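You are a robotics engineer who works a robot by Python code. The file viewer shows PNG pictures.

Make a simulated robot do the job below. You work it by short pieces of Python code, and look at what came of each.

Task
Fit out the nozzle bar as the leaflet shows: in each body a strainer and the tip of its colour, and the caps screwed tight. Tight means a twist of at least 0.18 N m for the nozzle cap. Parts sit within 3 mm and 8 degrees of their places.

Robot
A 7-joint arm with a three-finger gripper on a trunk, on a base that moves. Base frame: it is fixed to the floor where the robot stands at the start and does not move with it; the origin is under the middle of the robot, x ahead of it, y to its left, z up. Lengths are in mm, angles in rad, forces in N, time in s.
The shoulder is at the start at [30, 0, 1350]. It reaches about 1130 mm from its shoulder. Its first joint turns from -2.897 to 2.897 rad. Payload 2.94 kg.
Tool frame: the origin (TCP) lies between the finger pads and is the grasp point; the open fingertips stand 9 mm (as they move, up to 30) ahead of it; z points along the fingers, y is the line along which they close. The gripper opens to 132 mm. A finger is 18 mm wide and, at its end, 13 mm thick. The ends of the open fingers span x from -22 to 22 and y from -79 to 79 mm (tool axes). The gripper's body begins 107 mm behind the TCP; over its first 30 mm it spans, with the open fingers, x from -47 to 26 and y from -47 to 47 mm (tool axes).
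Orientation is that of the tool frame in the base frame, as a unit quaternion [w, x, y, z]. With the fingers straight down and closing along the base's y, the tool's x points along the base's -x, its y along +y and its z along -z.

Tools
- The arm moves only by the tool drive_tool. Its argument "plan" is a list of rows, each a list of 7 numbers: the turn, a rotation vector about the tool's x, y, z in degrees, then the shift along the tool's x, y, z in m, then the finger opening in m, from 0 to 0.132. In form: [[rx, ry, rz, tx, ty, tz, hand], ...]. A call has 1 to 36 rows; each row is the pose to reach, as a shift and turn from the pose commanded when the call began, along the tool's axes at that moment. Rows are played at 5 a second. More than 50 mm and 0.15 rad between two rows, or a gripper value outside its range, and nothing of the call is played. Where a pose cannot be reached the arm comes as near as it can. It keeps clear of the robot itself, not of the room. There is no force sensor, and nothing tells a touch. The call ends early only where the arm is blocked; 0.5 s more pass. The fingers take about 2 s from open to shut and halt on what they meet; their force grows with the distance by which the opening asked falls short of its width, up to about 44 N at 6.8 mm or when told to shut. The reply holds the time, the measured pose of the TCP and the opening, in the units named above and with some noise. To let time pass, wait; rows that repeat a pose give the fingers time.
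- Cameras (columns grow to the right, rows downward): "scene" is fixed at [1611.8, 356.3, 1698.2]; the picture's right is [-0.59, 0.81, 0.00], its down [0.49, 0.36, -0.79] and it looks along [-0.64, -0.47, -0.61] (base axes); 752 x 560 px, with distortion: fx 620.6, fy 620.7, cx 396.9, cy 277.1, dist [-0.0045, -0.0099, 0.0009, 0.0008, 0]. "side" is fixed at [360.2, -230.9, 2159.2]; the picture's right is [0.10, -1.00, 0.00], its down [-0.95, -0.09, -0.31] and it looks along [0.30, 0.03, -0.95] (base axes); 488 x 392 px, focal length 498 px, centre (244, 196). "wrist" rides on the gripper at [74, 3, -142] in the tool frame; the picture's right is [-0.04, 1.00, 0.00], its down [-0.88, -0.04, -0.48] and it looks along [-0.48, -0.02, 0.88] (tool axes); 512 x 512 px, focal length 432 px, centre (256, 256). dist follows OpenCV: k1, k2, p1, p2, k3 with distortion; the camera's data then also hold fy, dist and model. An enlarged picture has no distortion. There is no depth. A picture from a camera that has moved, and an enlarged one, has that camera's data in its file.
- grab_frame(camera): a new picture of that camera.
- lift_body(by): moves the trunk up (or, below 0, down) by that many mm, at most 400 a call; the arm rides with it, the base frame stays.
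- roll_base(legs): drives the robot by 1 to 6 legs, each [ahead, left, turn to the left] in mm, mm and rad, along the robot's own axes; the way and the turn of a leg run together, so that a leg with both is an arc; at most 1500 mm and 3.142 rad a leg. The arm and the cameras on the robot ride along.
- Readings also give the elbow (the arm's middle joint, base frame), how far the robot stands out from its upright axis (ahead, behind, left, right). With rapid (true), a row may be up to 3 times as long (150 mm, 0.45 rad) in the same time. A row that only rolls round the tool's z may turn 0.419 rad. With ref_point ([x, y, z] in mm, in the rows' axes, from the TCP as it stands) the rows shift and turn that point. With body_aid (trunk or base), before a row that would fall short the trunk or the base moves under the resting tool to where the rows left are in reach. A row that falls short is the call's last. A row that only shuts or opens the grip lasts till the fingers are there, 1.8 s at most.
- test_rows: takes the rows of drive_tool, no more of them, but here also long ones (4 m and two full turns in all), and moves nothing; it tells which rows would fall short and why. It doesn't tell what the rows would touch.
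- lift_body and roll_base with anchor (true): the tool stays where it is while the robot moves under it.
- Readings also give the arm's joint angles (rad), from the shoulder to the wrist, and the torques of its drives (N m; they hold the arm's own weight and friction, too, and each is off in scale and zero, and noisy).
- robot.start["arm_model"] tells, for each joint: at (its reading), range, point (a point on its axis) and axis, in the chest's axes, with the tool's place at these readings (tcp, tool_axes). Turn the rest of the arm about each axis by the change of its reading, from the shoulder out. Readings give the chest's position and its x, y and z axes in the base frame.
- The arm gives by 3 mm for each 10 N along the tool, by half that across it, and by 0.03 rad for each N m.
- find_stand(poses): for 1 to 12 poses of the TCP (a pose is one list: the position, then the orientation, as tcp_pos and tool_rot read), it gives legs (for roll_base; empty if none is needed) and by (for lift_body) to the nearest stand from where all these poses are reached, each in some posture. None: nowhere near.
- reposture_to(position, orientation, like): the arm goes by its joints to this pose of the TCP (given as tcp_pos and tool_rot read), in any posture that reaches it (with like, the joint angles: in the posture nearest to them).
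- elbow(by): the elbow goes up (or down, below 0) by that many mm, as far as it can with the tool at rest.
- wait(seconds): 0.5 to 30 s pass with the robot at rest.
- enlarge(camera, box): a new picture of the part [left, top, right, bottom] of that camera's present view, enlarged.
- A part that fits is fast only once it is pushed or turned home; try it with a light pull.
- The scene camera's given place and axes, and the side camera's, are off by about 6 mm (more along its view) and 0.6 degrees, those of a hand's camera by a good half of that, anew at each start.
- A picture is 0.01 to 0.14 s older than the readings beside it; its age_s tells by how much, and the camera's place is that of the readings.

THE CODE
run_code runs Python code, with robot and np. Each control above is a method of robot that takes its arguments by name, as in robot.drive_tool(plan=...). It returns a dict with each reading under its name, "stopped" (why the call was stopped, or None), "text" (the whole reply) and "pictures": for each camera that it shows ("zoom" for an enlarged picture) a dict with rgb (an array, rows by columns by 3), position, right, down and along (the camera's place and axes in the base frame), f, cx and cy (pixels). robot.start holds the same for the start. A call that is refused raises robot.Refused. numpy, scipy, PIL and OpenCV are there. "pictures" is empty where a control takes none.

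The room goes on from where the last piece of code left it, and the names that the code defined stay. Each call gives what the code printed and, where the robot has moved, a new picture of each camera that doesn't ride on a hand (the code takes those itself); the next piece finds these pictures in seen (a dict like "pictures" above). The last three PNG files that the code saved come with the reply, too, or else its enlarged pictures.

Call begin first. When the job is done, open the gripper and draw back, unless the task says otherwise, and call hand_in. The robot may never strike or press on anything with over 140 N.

Request:
begin()

```text
The code runs in /workdir/runs/start0.
clock: 0.0
tcp_pos: [132.3, -500.7, 1166.2]
tool_rot: [-0.001, 0.001, 1.0, 0.001]
finger_gap: 131.8
joint angles: [1.37, 0.14, 0.539, 1.747, 0.0, 0.714, -1.37]
joint torques: [1.6, -15.53, -15.2, -10.11, 0.0, 0.06, -0.08]
elbow: [71.1, -202.3, 1720.6]
trunk travel left (down, up): [-414.0, 126.0]
robot x, y, heading: [-0.3, -0.5, 0.001]
stands out: [270.0, 270.0, 270.0, 588.0]
chest position: [2.2, -4.5, 1349.1]
chest axes: [[1.0, 0.0, -0.0013], [0.0, 1.0, 0.0027], [0.0013, -0.0027, 1.0]]
at 0 s; pictures: scene, side
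```

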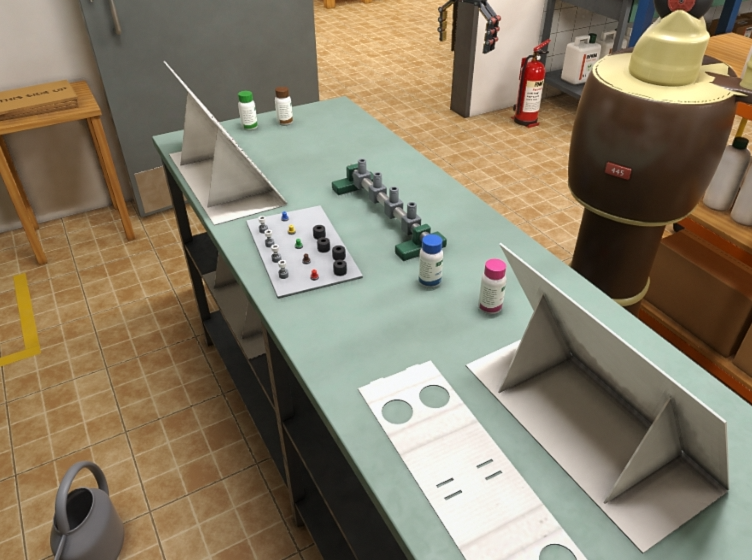

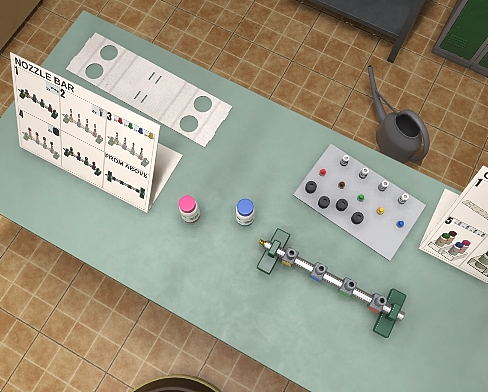

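```python
print(robot.start.keys())
print(robot.start['arm_model'])
for k,v in robot.start['pictures'].items(): print(k, {a:b for a,b in v.items() if a!='rgb'})
r=robot.enlarge(camera='side', box=[0,45,170,215])
r=robot.enlarge(camera='side', box=[285,135,435,270])
r=robot.enlarge(camera='side', box=[250,215,415,345])
print(r['text'])
```

```text
dict_keys(['stopped', 'text', 'clock', 'tcp_pos', 'tool_rot', 'finger_gap', 'joint angles', 'joint torques', 'elbow', 'trunk travel left (down, up)', 'robot x, y, heading', 'stands out', 'chest position', 'chest axes', 'pictures', 'arm_model'])
{'at': [1.36991, 0.13893, 0.53896, 1.74725, -0.00017, 0.71471, -1.36973], 'range': [[-2.86234, 2.86234], [-1.46608, 2.05949], [-0.45379, 1.65806], [0.03491, 2.56563], [-2.86234, 2.86234], [-2.00713, 2.00713], [-3.00197, 3.00197]], 'point': [[28.5, 3.2, -176.9], [28.3, 3.7, 1.1], [34.2, -26.0, 222.6], [68.5, -194.8, 371.2], [92.1, -310.7, 299.3], [129.2, -491.9, 88.1], [129.3, -492.2, 18.1]], 'axis': [[0.0013, -0.0027, -1.0], [0.9799, 0.1995, 0.0007], [0.9799, 0.1995, 0.0007], [0.9799, 0.1995, 0.0007], [0.132, -0.6456, -0.7522], [0.9799, 0.1997, 0.0005], [0.0015, -0.0045, -1.0]], 'slides': [False, False, False, False, False, False, False], 'tcp': [129.5, -493.1, -179.9], 'tool_axes': [[-1.0, -0.0001, -0.0015], [-0.0001, 1.0, -0.0045], [0.0015, -0.0045, -1.0]]}
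scene {'position': array([1611.8,  356.3, 1698.2]), 'right': array([-0.5915,  0.8063,  0.    ]), 'down': array([ 0.4936,  0.3621, -0.7907]), 'along': array([-0.6376, -0.4677, -0.6122]), 'f': 620.6, 'cx': 396.9, 'cy': 277.1, 'fy': 620.7, 'dist': array([-0.0045, -0.0099,  0.0009,  0.0008,  0.    ]), 'model': 'radial', 'age_s': 0.096}
wrist {'position': array([  59.9, -494.2, 1307.6]), 'right': array([0.0426, 0.9991, 0.    ]), 'down': array([ 0.879 , -0.0375,  0.4754]), 'along': array([ 0.475 , -0.0202, -0.8797]), 'f': 431.6, 'cx': 256.0, 'cy': 256.0, 'age_s': 0.079}
side {'position': array([ 360.2, -230.9, 2159.2]), 'right': array([ 0.0959, -0.9954,  0.    ]), 'down': array([-0.9476, -0.0913, -0.3063]), 'along': array([ 0.3049,  0.0294, -0.9519]), 'f': 498.0, 'cx': 244.0, 'cy': 196.0, 'age_s': 0.082}
2.96 times; it has an f, cx and cy of its own
at 0 s; pictures: 002_zoom.png, 003_zoom.png, 004_zoom.png
```

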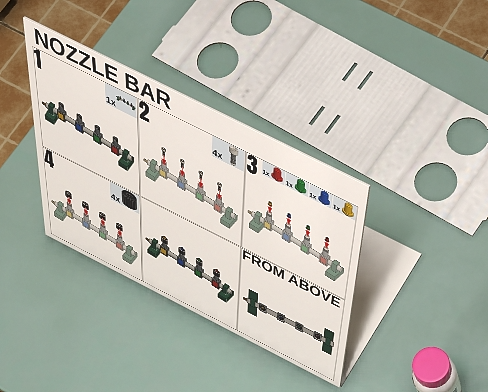

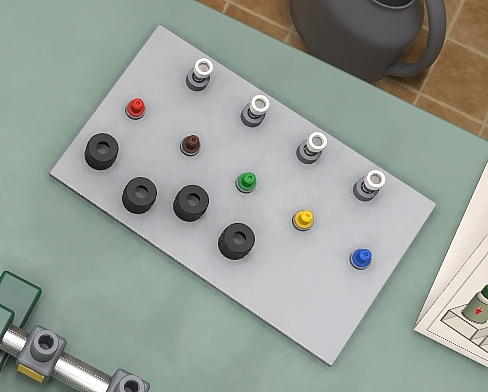

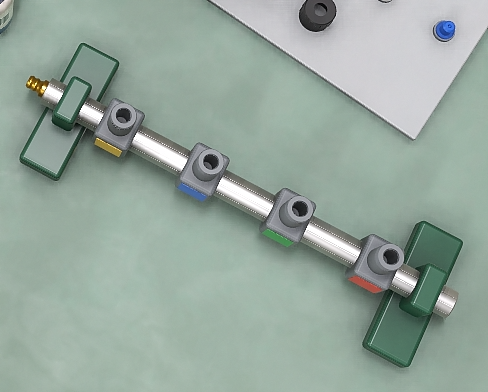

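```python
from PIL import Image
import cv2
def save(p,name,scale=1):
    im=Image.fromarray(p['rgb'] if isinstance(p,dict) else p)
    if scale!=1: im=im.resize((int(im.width*scale),int(im.height*scale)),Image.LANCZOS)
    im.save(name)
r=robot.enlarge(camera='side', box=[8,65,108,145]); save(r['pictures']['zoom'],'a.png',2)
r=robot.enlarge(camera='side', box=[75,95,170,171]); save(r['pictures']['zoom'],'b.png',2)
r=robot.enlarge(camera='side', box=[15,108,145,212]); save(r['pictures']['zoom'],'c.png',2)
```

```text
at 0 s; pictures: a.png, b.png, c.png
```

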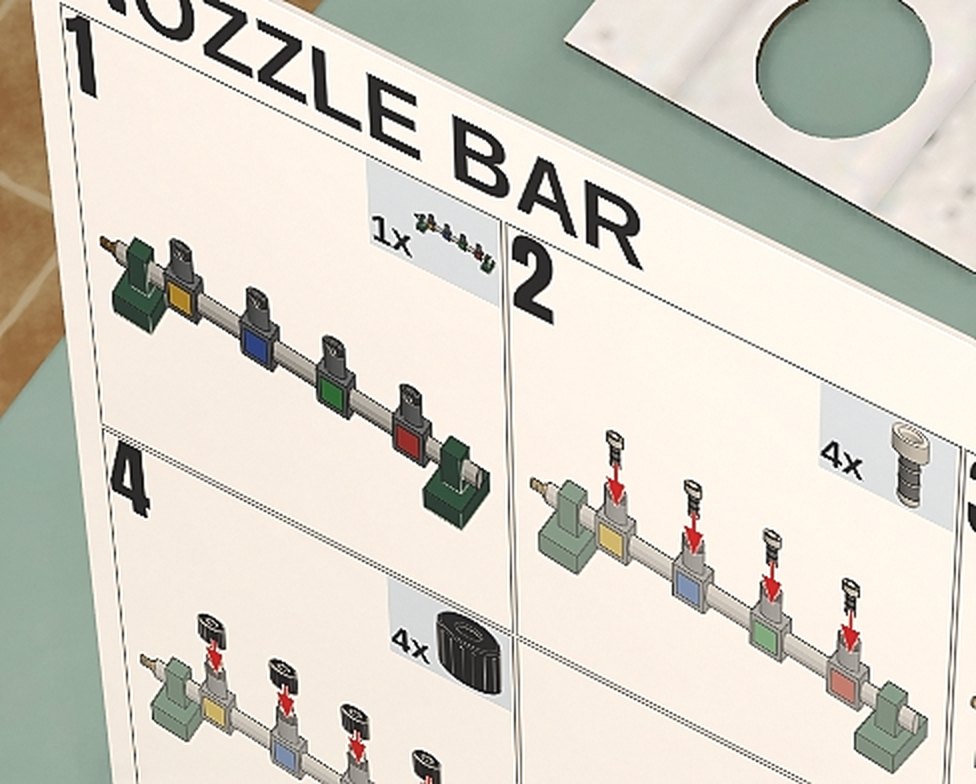

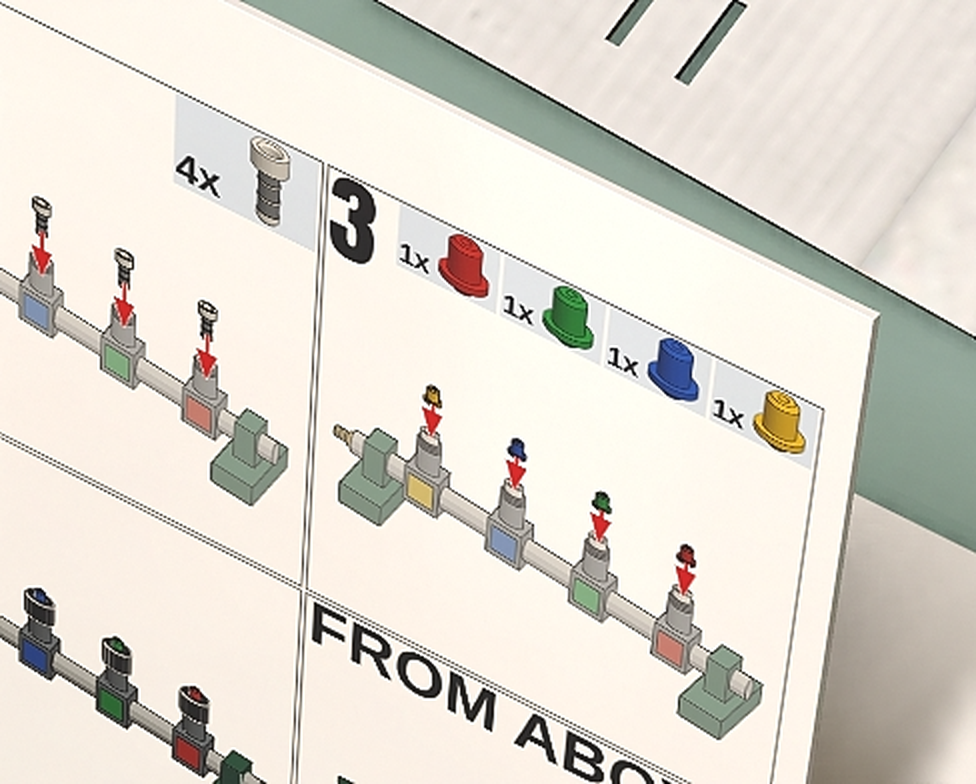

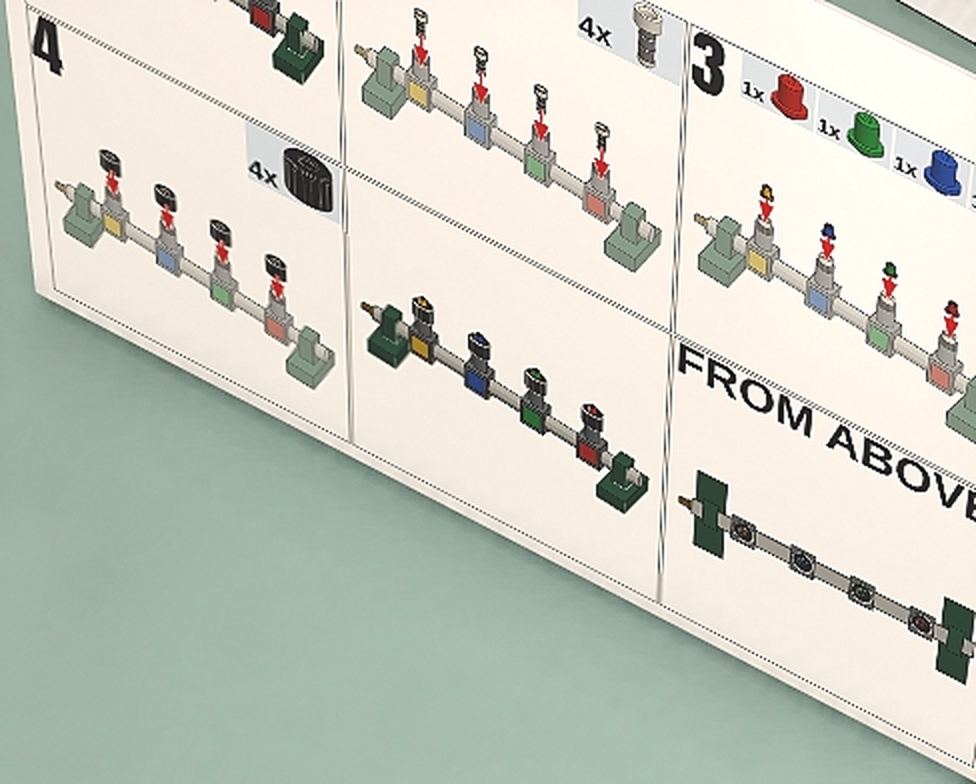

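```python
r=robot.enlarge(camera='scene', box=[240,195,370,300]); save(r['pictures']['zoom'],'a.png',1.3)
r=robot.enlarge(camera='scene', box=[322,150,462,265]); save(r['pictures']['zoom'],'b.png',1.3)
r=robot.grab_frame(camera='wrist'); save(r['pictures']['wrist'],'c.png',1.5)
```

```text
at 0 s; pictures: a.png, b.png, c.png
```

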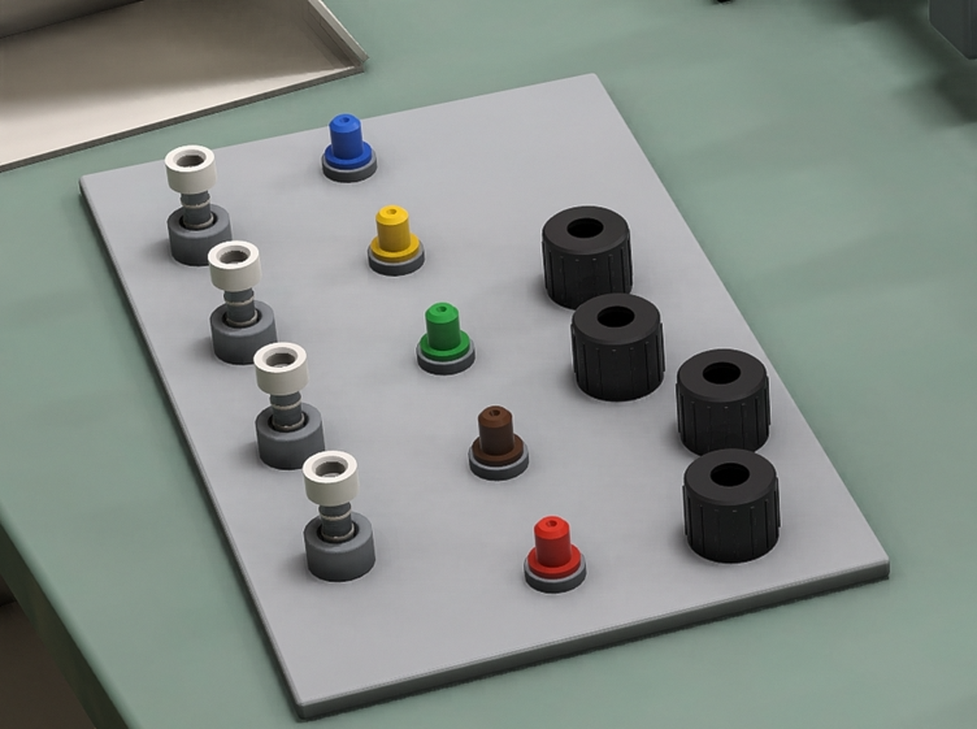

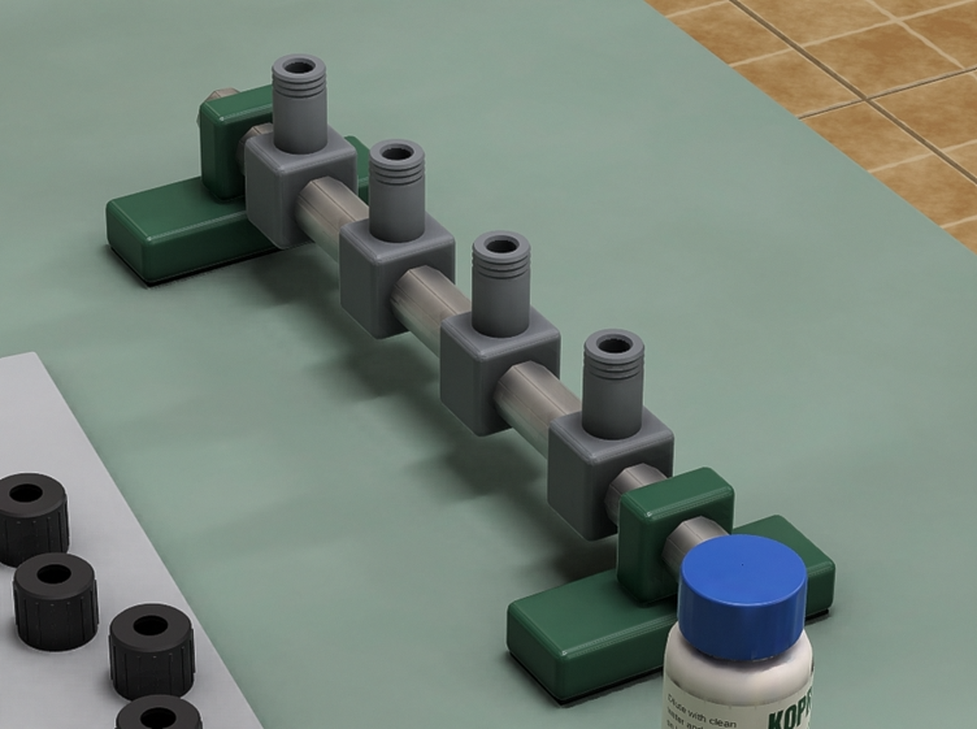

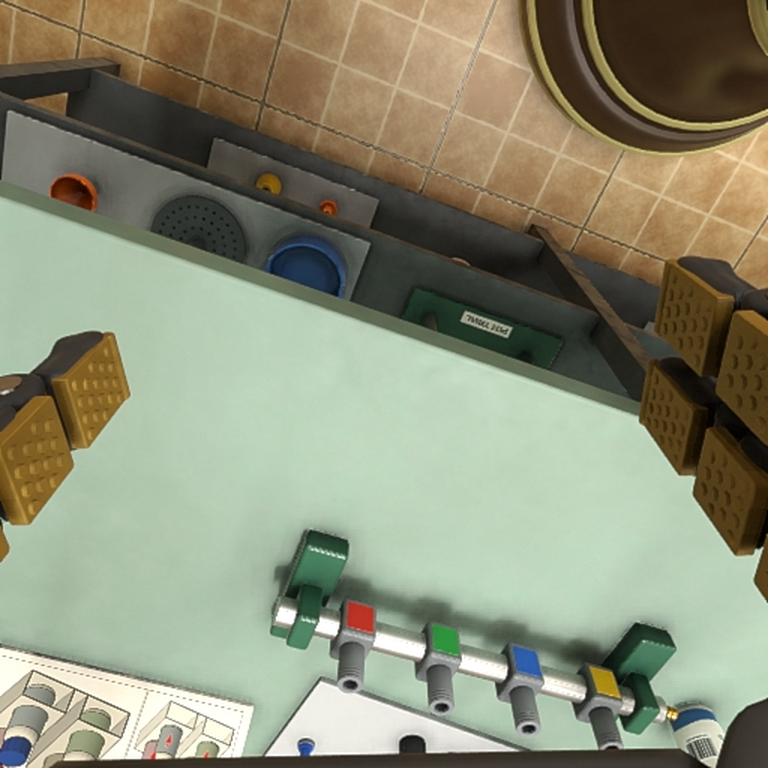

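```python
from scipy.spatial.transform import Rotation as Rot
from scipy.optimize import least_squares
np.set_printoptions(precision=2,suppress=True,linewidth=160)
def ray(p,u,v):
    x=(u-p['cx'])/p['f']; y=(v-p['cy'])/p.get('fy',p['f'])
    d=np.array(p['along'])+x*np.array(p['right'])+y*np.array(p['down'])
    return np.array(p['position'],float), d/np.linalg.norm(d)
def proj(p,X):
    d=np.asarray(X,float)-p['position']
    z=d@p['along']
    return np.stack([p['cx']+p['f']*(d@p['right'])/z, p['cy']+p.get('fy',p['f'])*(d@p['down'])/z],-1)
def tri(rays):
    A=np.zeros((3,3));b=np.zeros(3)
    for o,d in rays:
        M=np.eye(3)-np.outer(d,d);A+=M;b+=M@o
    X=np.linalg.solve(A,b)
    return X,[round(float(np.linalg.norm(np.cross(X-o,d))),2) for o,d in rays]
def onz(p,u,v,z):
    o,d=ray(p,u,v); return o+d*(z-o[2])/d[2]
def zoom(cam,box):
    return robot.enlarge(camera=cam,box=[float(b) for b in box])['pictures']['zoom']
sT=zoom('scene',[240,195,370,300]); sB=zoom('scene',[322,150,462,265])
dT=zoom('side',[285,135,435,270]); dB=zoom('side',[250,215,415,345])
for p in (sT,sB,dT,dB): print(p['rgb'].shape,{a:b for a,b in p.items() if a!='rgb'})
s=1.3
pts={'s1':((330,463),(204,68)),'s2':((280,354),(260,104)),'s3':((234,253),(317,141)),'s4':((190,157),(375,179)),
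'red':((551,522),(137,103)),'brown':((495,412),(192,141)),'green':((442,309),(249,177)),'yellow':((392,212),(305,215)),'blue':((345,120),(364,254)),
'c1':((730,474),(103,148)),'c2':((722,373),(141,192)),'c3':((617,317),(193,199)),'c4':((585,228),(239,238)),
'tr1':((888,562),(50,174)),'tr2':((299,706),(160,25)),'tr3':((81,177),(436,205)),'tr4':((595,74),(331,365))}
P0={}
for k,(a,b) in pts.items():
    X,e=tri([ray(sT,a[0]/s,a[1]/s),ray(dT,*b)]);P0[k]=X;print(k,X,e)
pts={'By':((614,344),(124,116)),'Bb':((501,245),(210,161)),'Bg':((397,153),(299,208)),'Br':((299,67),(391,257))}
for k,(a,b) in pts.items():
    X,e=tri([ray(sB,a[0]/s,a[1]/s),ray(dB,*b)]);P0[k]=X;print(k,X,e)
```

```text
(561, 752, 3) {'position': array([1611.8,  356.3, 1698.2]), 'right': array([-0.59,  0.81,  0.  ]), 'down': array([ 0.49,  0.36, -0.79]), 'along': array([-0.64, -0.47, -0.61]), 'f': 3310.6, 'cx': 866.7, 'cy': 438.4, 'age_s': 0.096}
(561, 752, 3) {'position': array([1611.8,  356.3, 1698.2]), 'right': array([-0.59,  0.81,  0.  ]), 'down': array([ 0.49,  0.36, -0.79]), 'along': array([-0.64, -0.47, -0.61]), 'f': 3022.8, 'cx': 400.0, 'cy': 619.4, 'age_s': 0.096}
(392, 488, 3) {'position': array([ 360.2, -230.9, 2159.2]), 'right': array([ 0.1, -1. ,  0. ]), 'down': array([-0.95, -0.09, -0.31]), 'along': array([ 0.3 ,  0.03, -0.95]), 'f': 1446.0, 'cx': -92.8, 'cy': 177.1, 'age_s': 0.082}
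(392, 488, 3) {'position': array([ 360.2, -230.9, 2159.2]), 'right': array([ 0.1, -1. ,  0. ]), 'down': array([-0.95, -0.09, -0.31]), 'along': array([ 0.3 ,  0.03, -0.95]), 'f': 1472.8, 'cx': -17.7, 'cy': -52.4, 'age_s': 0.082}
s1 [ 895.95 -462.47  914.75] [7.62, 7.62]
s2 [ 864.78 -514.79  916.12] [7.78, 7.78]
s3 [ 833.41 -567.13  916.92] [7.83, 7.83]
s4 [ 801.84 -619.64  917.9 ] [8.15, 8.15]
red [ 861.78 -404.54  897.5 ] [7.51, 7.51]
brown [ 829.39 -457.33  897.69] [7.99, 7.99]
green [ 798.63 -509.93  899.18] [7.53, 7.53]
yellow [ 767.24 -561.75  900.29] [8.19, 8.19]
blue [ 735.4  -614.85  901.19] [8.23, 8.23]
c1 [ 812.86 -374.64  900.17] [6.89, 6.89]
c2 [ 773.55 -411.4   900.9 ] [6.92, 6.92]
c3 [ 771.07 -458.53  902.07] [6.82, 6.82]
c4 [ 738.33 -501.37  902.58] [7.21, 7.21]
tr1 [ 791.81 -329.68  873.23] [6.87, 6.87]
tr2 [ 953.43 -425.5   874.86] [7.22, 7.22]
tr3 [ 795.2  -687.4   880.71] [8.44, 8.44]
tr4 [ 635.21 -591.22  879.99] [7.45, 7.45]
By [ 611.65 -328.69  967.26] [5.74, 5.74]
Bb [ 581.35 -400.85  969.11] [6.19, 6.19]
Bg [ 550.17 -473.65  970.39] [6.2, 6.2]
Br [ 518.37 -547.45  971.21] [6.26, 6.26]
at 0 s; pictures: 012_zoom.png, 013_zoom.png, 014_zoom.png
```

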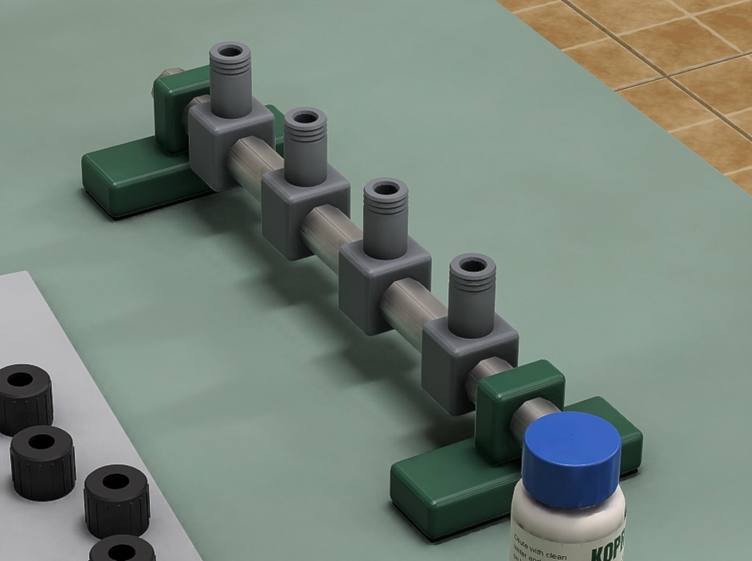

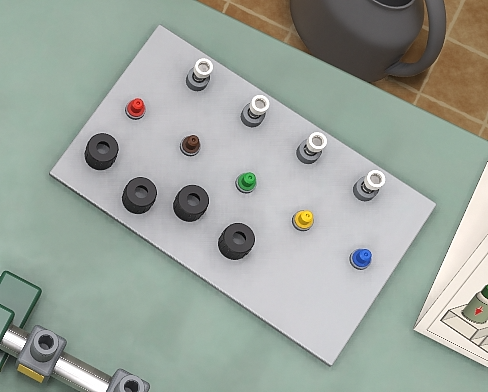

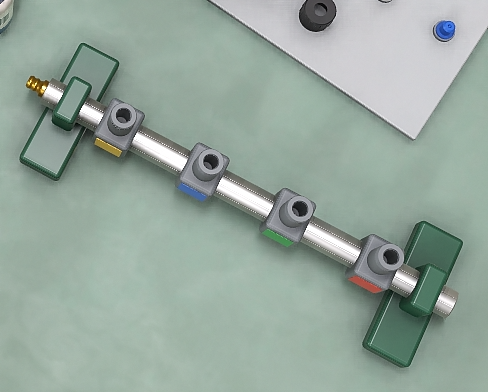

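```python
sd=robot.start['pictures']['side']; sc=robot.start['pictures']['scene']; w0=robot.start['pictures']['wrist']
for uv in [(0,216),(311,391),(83,11),(488,195)]: print('side',uv,onz(sd,*uv,870))
for uv in [(0,125),(426,268)]: print('wrist',uv,onz(w0,*uv,870))
for uv in [(345,97),(154,136)]: print('scene',uv,onz(sc,*uv,870))
for nm,a,b in [('blue bottle',(432,241),(246,206)),('pink',(495,265),(187,203)),('leafR_top_left',(165,62),(488,166)),('leafL top right',(500,244),(158,119))]:
    print(nm,tri([ray(sc,*a),ray(sd,*b)]))
print('leaflet corners',onz(sd,420,225,872),onz(sd,445,189,872),onz(sd,428,250,872))
def Rdown(yaw):
    # tool z down; tool x = -(cos yaw, sin yaw)
    c,s=np.cos(yaw),np.sin(yaw)
    return np.array([[-c,-s,0],[-s,c,0],[0,0,-1.]])
def quat(R):
    q=Rot.from_matrix(R).as_quat(); return [float(q[3]),float(q[0]),float(q[1]),float(q[2])]
def mat(q): return Rot.from_quat([q[1],q[2],q[3],q[0]]).as_matrix()
print(quat(Rdown(0)))
poses=[list(map(float,P0[k]))+quat(Rdown(-0.5)) for k in ['s1','s4','red','blue','By','Br']]
poses+=[list(map(float,P0[k]+[0,0,130]))+quat(Rdown(-0.5)) for k in ['s1','s4','By','Br']]
print(robot.find_stand(poses=poses)['text'])
```

```text
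side (0, 216) [654.16 455.6  870.  ]
side (311, 391) [ 296.16 -399.62  870.  ]
side (83, 11) [1322.99  361.5   870.  ]
side (488, 195) [ 839.66 -851.76  870.  ]
wrist (0, 125) [ 138.08 -751.22  870.  ]
wrist (426, 268) [ 320.61 -306.18  870.  ]
scene (345, 97) [   29.38 -1028.88   870.  ]
scene (154, 136) [  619.2  -1301.41   870.  ]
blue bottle (array([ 716.3 , -205.63,  974.75]), [4.42, 4.42])
pink (array([710.44, -60.01, 974.02]), [5.72, 5.72])
leafR_top_left (array([ 824.01, -740.38, 1230.59]), [68.67, 68.67])
leafL top right (array([ 854.95,    9.92, 1133.42]), [3.82, 3.82])
leaflet corners [ 736.66 -665.89  872.  ] [ 845.04 -734.96  872.  ] [ 670.64 -685.98  872.  ]
[0.0, -0.0, 1.0, 0.0]
legs: [[150.0, -75.0, 0.0], [0.0, 0.0, -0.524]]
by: -100.0
at 0 s; pictures: scene, side
```

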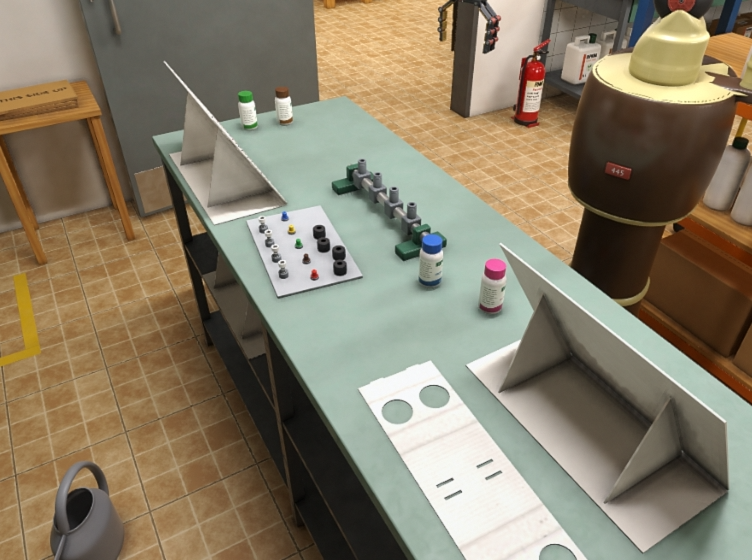

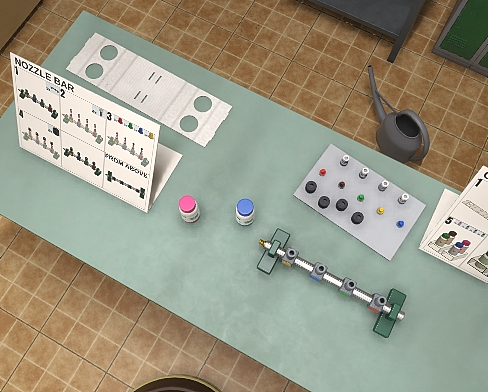

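```python
nT=np.array([0.925,-0.379,0]);tT=np.array([0.379,0.925,0])
for uv in [(358,152),(77,45)]:
    X=onz(w0,*uv,0);print(X,X@nT,X@tT)
p=zoom('wrist',[0,0,256,256]);save(p,'a.png',1.5)
p=zoom('wrist',[256,0,512,256]);save(p,'b.png',1.5)
p=zoom('scene',[400,0,540,105]);save(p,'c.png',1.2)
```

```text
[ 419.28 -198.35    0.  ] 463.0092920154011 -24.567526015484987
[  92.36 -983.59    0.  ] 458.2161358043011 -874.8201088434225
at 0 s; pictures: a.png, b.png, c.png
```

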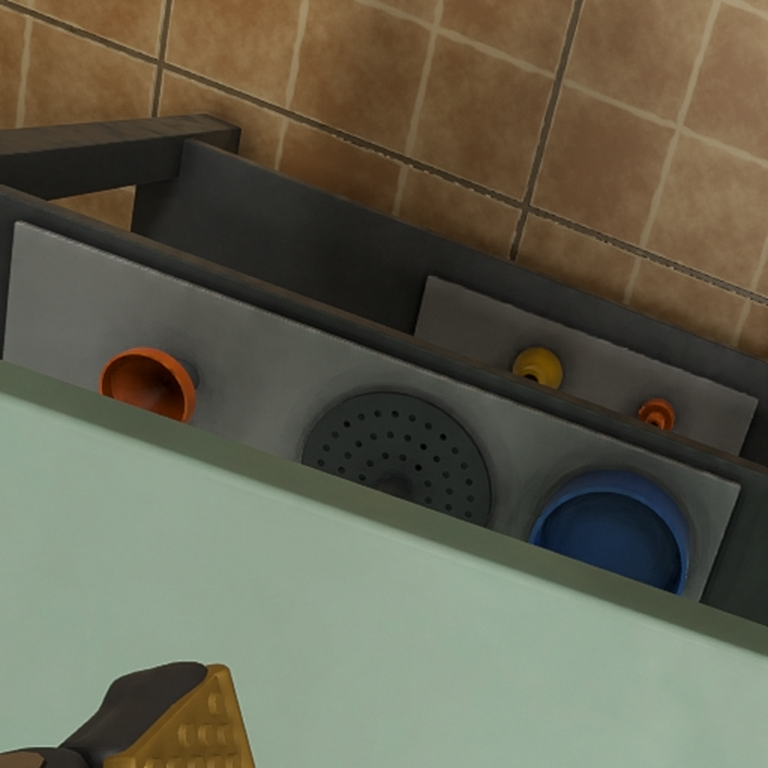

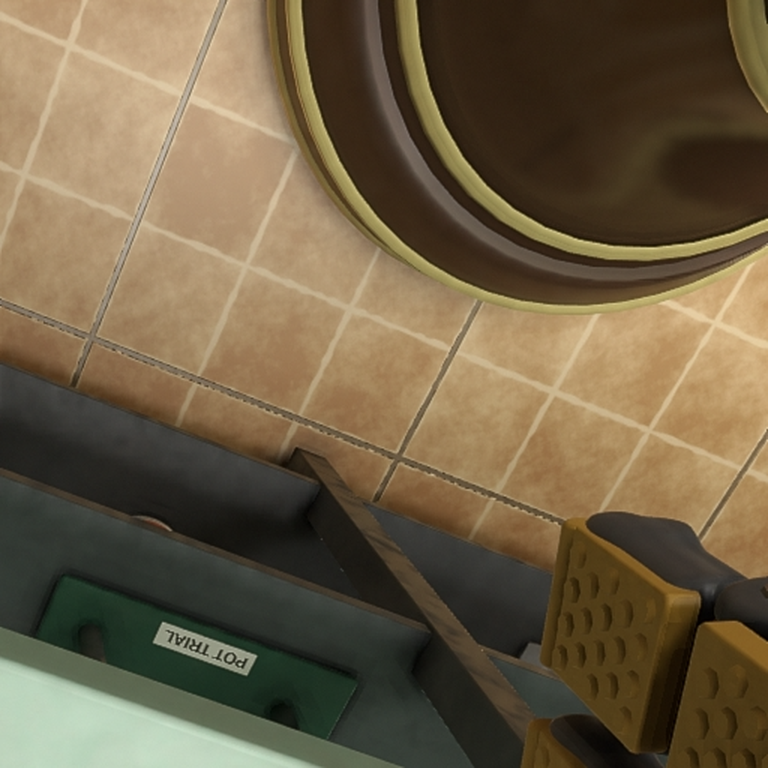

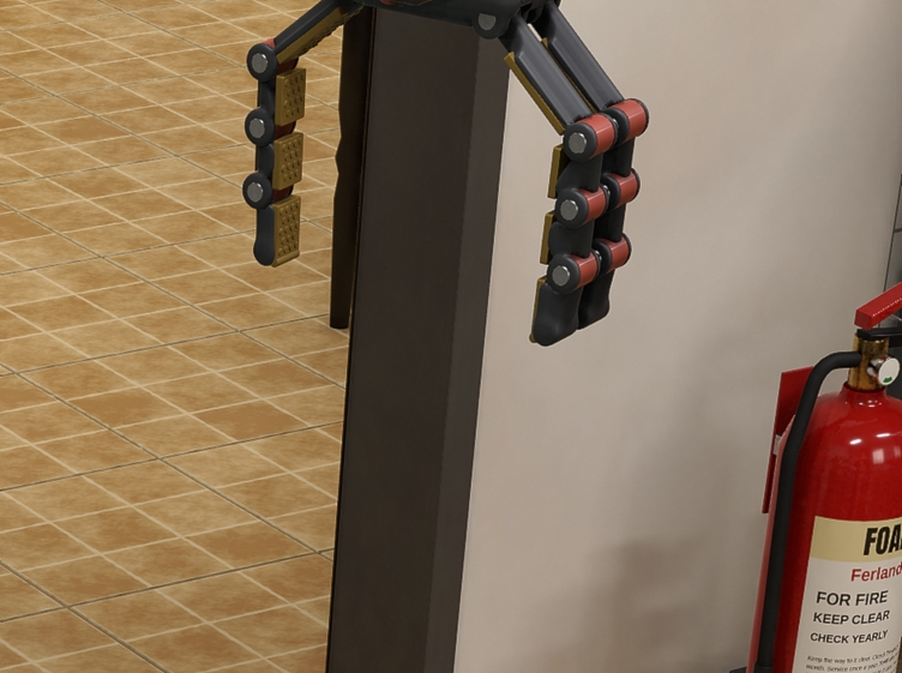

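```python
r=robot.roll_base(legs=[[0,0,-0.389],[0,-150,0],[130,0,0]]);print(r['text'])
p=robot.grab_frame(camera='wrist')['pictures']['wrist'];save(p,'a.png',1.5)
```

```text
clock: 4.5
tcp_pos: [-2.9, -701.8, 1165.1]
tool_rot: [-0.001, 0.192, 0.981, 0.001]
finger_gap: 131.8
joint angles: [1.368, 0.141, 0.538, 1.745, -0.002, 0.717, -1.367]
joint torques: [2.53, -15.62, -16.04, -9.58, 0.08, 0.08, -0.11]
elbow: [53.6, -400.5, 1717.5]
trunk travel left (down, up): [-414.0, 126.0]
robot x, y, heading: [61.8, -191.6, -0.388]
stands out: [270.0, 298.0, 270.0, 588.0]
chest position: [61.3, -193.2, 1350.6]
chest axes: [[0.9264, -0.3765, -0.002], [0.3765, 0.9264, 0.0027], [0.0008, -0.0033, 1.0]]
at 4 s; pictures: scene, side, a.png
```

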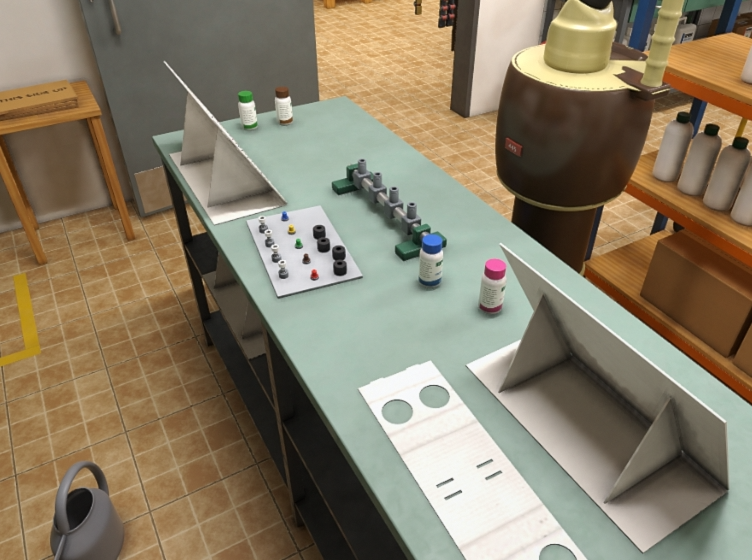

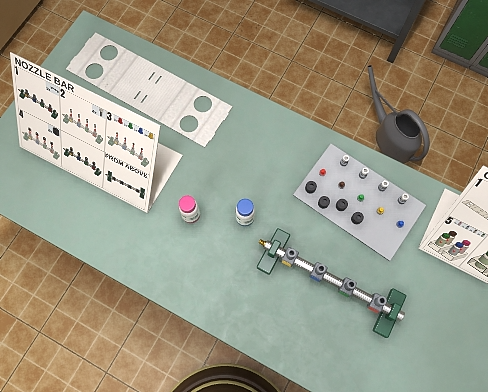

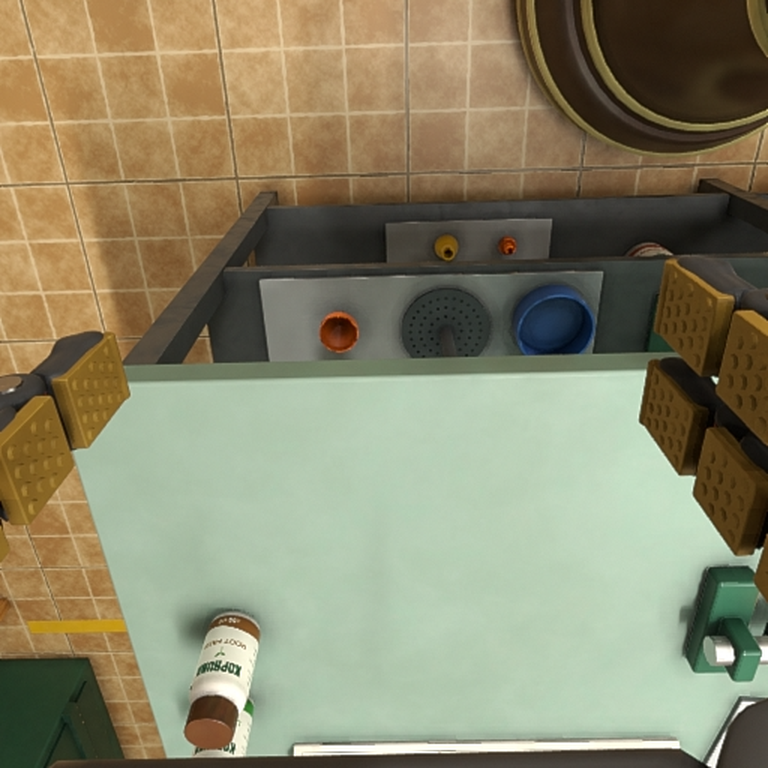

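```python
r=robot.roll_base(legs=[[30,0,0]]);print(r['text'])
S={}
def sync(r):
    S['p']=np.array(r['tcp_pos'],float);S['R']=mat(r['tool_rot'])
S['g']=0.132
sync(r)
def rows_to(p,R,g=None,step=35,rstep=0.12,p0=None,R0=None,minrows=1):
    g=S['g'] if g is None else g
    p0=S['p'] if p0 is None else p0; R0=S['R'] if R0 is None else R0
    p=np.asarray(p,float)
    rv=Rot.from_matrix(R0.T@R).as_rotvec()
    n=int(max(minrows,np.ceil(np.linalg.norm(p-p0)/step),np.ceil(np.linalg.norm(rv)/rstep)))
    out=[]
    for i in range(1,n+1):
        f=i/n
        out.append((p0+(p-p0)*f,R0@Rot.from_rotvec(rv*f).as_matrix(),g))
    return out
def torows(poses):
    return [[float(x) for x in np.r_[np.degrees(Rot.from_matrix(S['R'].T@R).as_rotvec()),S['R'].T@(p-S['p'])/1000,g]] for p,R,g in poses]
LOG=[]
def play(poses,quiet=False):
    r=None
    for i in range(0,len(poses),36):
        ch=poses[i:i+36]
        r=robot.drive_tool(plan=torows(ch))
        S['p'],S['R'],S['g']=np.array(ch[-1][0],float),ch[-1][1],ch[-1][2]
        S['r']=r
        if r['stopped']:
            print('STOPPED',r['stopped'],r['text']); sync(r); raise RuntimeError('stopped')
    if not quiet: show(r)
    return r
def show(r):
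    e=np.array(r['tcp_pos'])-S['p']; er=np.degrees(Rot.from_matrix(mat(r['tool_rot'])@S['R'].T).as_rotvec())
    print('t',r['clock'],'tcp',np.array(r['tcp_pos']),'err',e,'rot err',er,'gap',r['finger_gap'],'q',np.array(r['joint angles']))
def move(p=None,R=None,g=None,step=35,quiet=False,hold=0,rstep=0.12):
    p=S['p'] if p is None else p; R=S['R'] if R is None else R
    ps=rows_to(p,R,g,step,rstep); ps+= [ps[-1]]*hold
    return play(ps,quiet)
YAW=-0.389
tgt=np.array([520,-410,1150.])
print(robot.test_rows(plan=torows(rows_to(tgt,Rdown(YAW))))['text'])
```

```text
clock: 5.6
tcp_pos: [18.8, -709.8, 1166.7]
tool_rot: [0.0, 0.192, 0.981, 0.0]
finger_gap: 131.8
joint angles: [1.374, 0.14, 0.539, 1.747, 0.002, 0.716, -1.374]
joint torques: [0.21, -14.96, -15.61, -9.26, 0.13, 0.12, -0.12]
elbow: [76.8, -410.8, 1721.4]
trunk travel left (down, up): [-414.0, 126.0]
robot x, y, heading: [89.6, -197.4, -0.387]
stands out: [270.0, 285.0, 270.0, 588.0]
chest position: [85.8, -200.6, 1349.8]
chest axes: [[0.9263, -0.3767, 0.0013], [0.3767, 0.9263, 0.0026], [-0.0022, -0.002, 1.0]]
every row is in reach
at 6 s; pictures: scene, side
```

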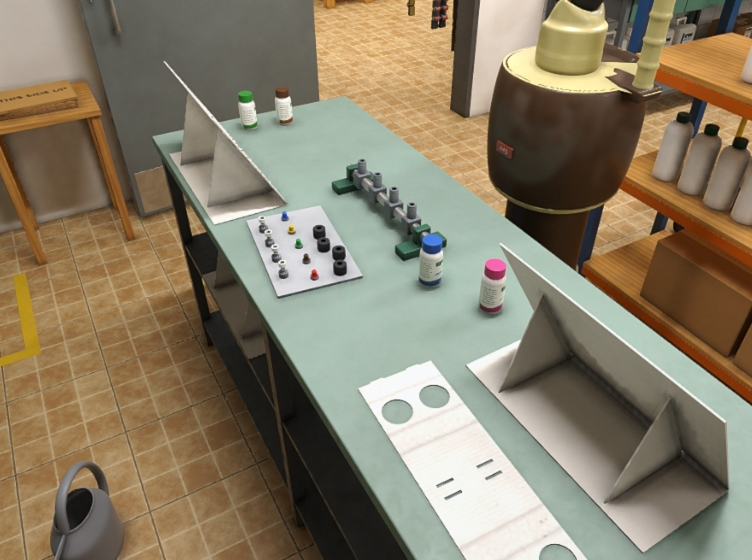

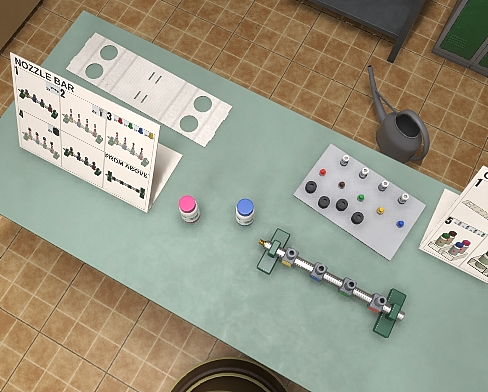

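```python
move([300,-620,1166],Rdown(YAW))
move([540,-430,1166],Rdown(YAW))
r=robot.lift_body(by=-90);print(r['text'])
p=robot.grab_frame(camera='wrist')['pictures']['wrist'];save(p,'a.png',1.5)
```

```text
t 8.5 tcp [ 305.5 -622.2 1167.7] err [ 5.5 -2.2  1.7] rot err [0.13 0.09 0.14] gap 131.8 q [ 0.76  0.02  0.57  1.89  0.    0.66 -0.76]
t 11.5 tcp [ 542.1 -432.2 1166.7] err [ 2.1 -2.2  0.7] rot err [0.02 0.11 0.14] gap 131.8 q [ 0.1   0.07  0.56  1.82  0.    0.69 -0.1 ]
clock: 13.3
tcp_pos: [541.2, -432.4, 1077.9]
tool_rot: [-0.001, 0.192, 0.981, 0.0]
finger_gap: 131.8
joint angles: [0.096, 0.063, 0.567, 1.82, 0.002, 0.688, -0.098]
joint torques: [1.72, -13.7, -14.83, -9.87, 0.11, -0.13, -0.09]
elbow: [273.8, -294.7, 1638.3]
trunk travel left (down, up): [-324.0, 216.0]
robot x, y, heading: [89.5, -197.3, -0.387]
stands out: [563.0, 285.0, 270.0, 270.0]
chest position: [93.9, -199.9, 1260.4]
chest axes: [[0.9263, -0.3767, -0.0036], [0.3767, 0.9263, -0.0006], [0.0036, -0.0008, 1.0]]
at 13 s; pictures: scene, side, a.png
```

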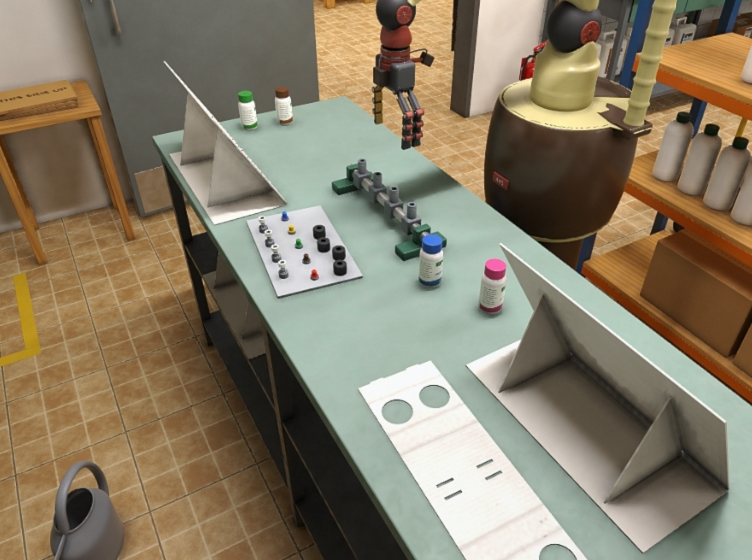

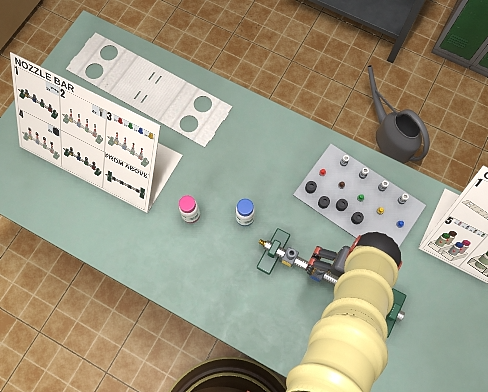

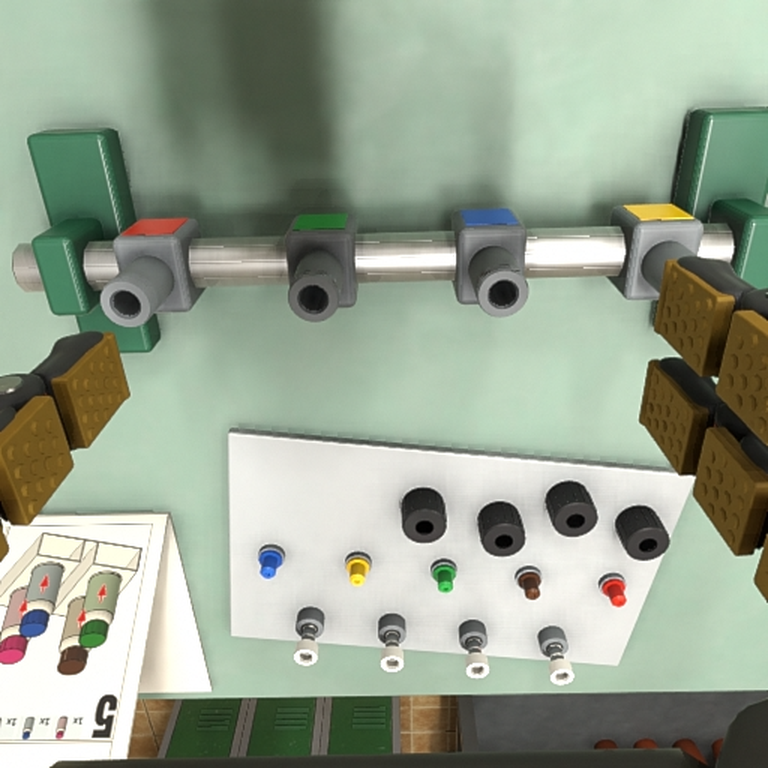

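```python
import time
t0=time.time()
for i in range(6):
    r=robot.wait(seconds=0.5)
    p=zoom('wrist',[170,150,256,236])
    g=cv2.cvtColor(p['rgb'],cv2.COLOR_RGB2GRAY).astype(np.float32)
    if i==0:g0=g
    print(r['clock'],r['tcp_pos'],r['tool_rot'],r['chest position'],p['position'],p['along']*100,cv2.phaseCorrelate(g0,g)[0])
print(time.time()-t0)
r=robot.grab_frame(camera='wrist');print(r.keys(),r['text'])
```

```text
13.8 [540.5, -432.3, 1077.0] [-0.001, 0.192, 0.981, 0.0] [94.2, -200.0, 1260.3] [ 476.1 -401.5 1220. ] [ 43.18 -19.83 -87.99] (5.684341886080802e-14, 5.684341886080802e-14)
14.3 [540.5, -432.3, 1077.0] [-0.001, 0.192, 0.981, 0.0] [94.2, -200.0, 1260.3] [ 476.1 -401.4 1219.9] [ 43.18 -19.84 -87.99] (-0.017982900263120882, -0.2651466823422197)
14.8 [540.5, -432.3, 1076.9] [-0.001, 0.192, 0.981, 0.0] [94.2, -200.0, 1260.3] [ 476.1 -401.4 1219.9] [ 43.18 -19.84 -87.99] (-0.014570259518791318, -0.15307931039598088)
15.3 [540.5, -432.3, 1076.9] [-0.001, 0.192, 0.981, 0.0] [94.2, -200.0, 1260.3] [ 476.1 -401.4 1219.8] [ 43.18 -19.84 -87.99] (-0.1545737374273699, 0.19000362351550848)
15.8 [540.5, -432.3, 1076.9] [-0.001, 0.192, 0.981, 0.0] [94.2, -200.0, 1260.3] [ 476.1 -401.4 1219.8] [ 43.18 -19.84 -87.99] (-0.06362302003651621, 0.020068453158870625)
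16.3 [540.5, -432.3, 1076.9] [-0.001, 0.192, 0.981, 0.0] [94.2, -200.0, 1260.3] [ 476.1 -401.4 1219.8] [ 43.18 -19.84 -87.99] (-0.15968792297559276, 0.10564226215592498)
8.565088033676147
dict_keys(['stopped', 'text', 'taken', 'pictures']) taken
at 16 s; pictures: scene, side, 038_zoom.png, 040_zoom.png, 042_zoom.png
```

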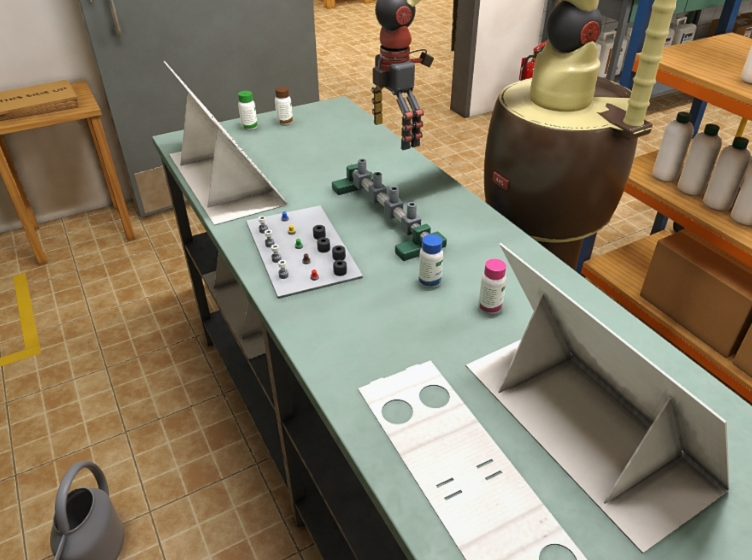

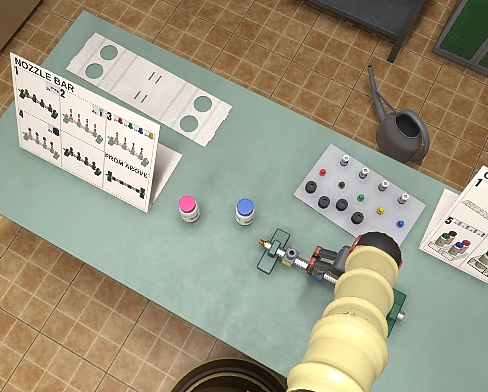

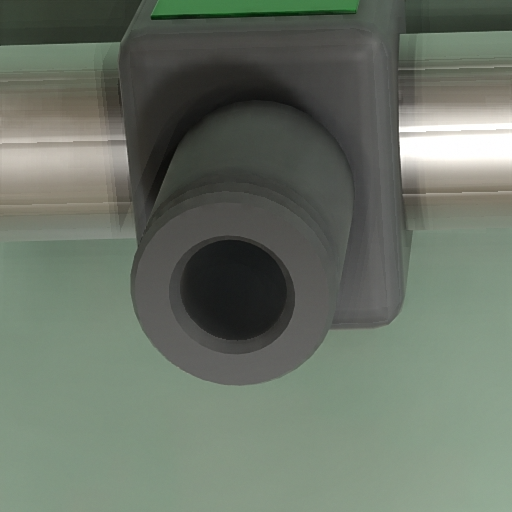

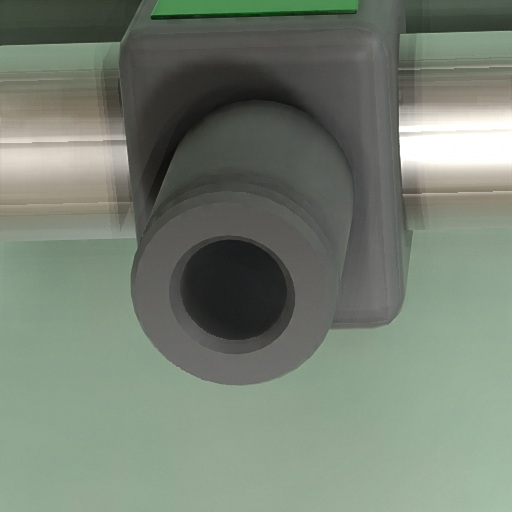

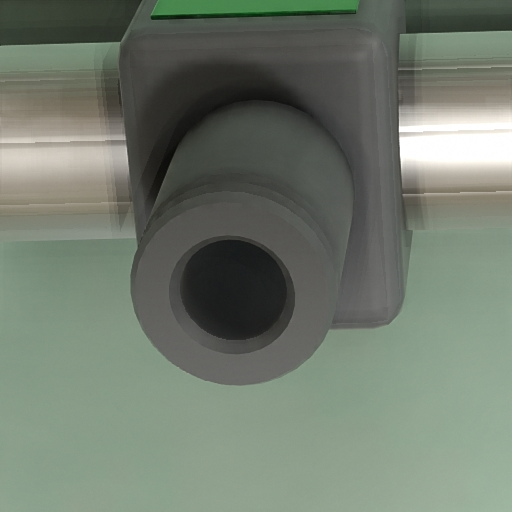

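```python
sync(r if 'tcp_pos' in r else robot.wait(seconds=0.5))
def zoomat(cam,X,half,ref=None):
    ref=ref or ({'scene':sc,'side':sd}.get(cam) or robot.grab_frame(camera='wrist')['pictures']['wrist'])
    u,v=proj(ref,X)
    H,W=ref['rgb'].shape[:2]
    hw=half*W/H if cam!='wrist' else half
    u=min(max(u,hw),W-hw);v=min(max(v,half),H-half)
    return zoom(cam,[round(u-hw),round(v-half),round(u+hw),round(v+half)])
def hcat(ims,h=None):
    ims=[i['rgb'] if isinstance(i,dict) else i for i in ims]
    h=h or min(i.shape[0] for i in ims)
    return np.hstack([cv2.resize(i,(int(round(i.shape[1]*h/i.shape[0])),h),interpolation=cv2.INTER_AREA if i.shape[0]>h else cv2.INTER_CUBIC) for i in ims])
FV={}
for g in (0.045,0.016,0.0):
    move(g=g,hold=2)
    w=robot.grab_frame(camera='wrist')['pictures']['wrist']
    FV[g]=(zoom('wrist',[156,156,356,356]),zoomat('scene',S['p']+[0,0,10],47),S['r'])
save(hcat([FV[g][0] for g in FV]),'a.png')
save(hcat([FV[g][1]['rgb'][:,120:-120] for g in FV]),'b.png')
```

```text
t 18.9 tcp [ 539.7 -430.9 1077.8] err [-0.8  1.4  0.9] rot err [ 0.18 -0.27 -0.11] gap 44.1 q [ 0.1   0.07  0.57  1.82  0.01  0.69 -0.11]
t 20.2 tcp [ 540.2 -431.3 1077.3] err [-0.3  1.   0.4] rot err [-0.04 -0.23  0.  ] gap 15.5 q [ 0.1   0.06  0.57  1.82  0.    0.68 -0.1 ]
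t 21.4 tcp [ 540.1 -430.9 1077.8] err [-0.4  1.4  0.9] rot err [-0.04 -0.23  0.  ] gap 0.0 q [ 0.1   0.06  0.57  1.82  0.    0.68 -0.1 ]
at 21 s; pictures: scene, side, a.png, b.png
```

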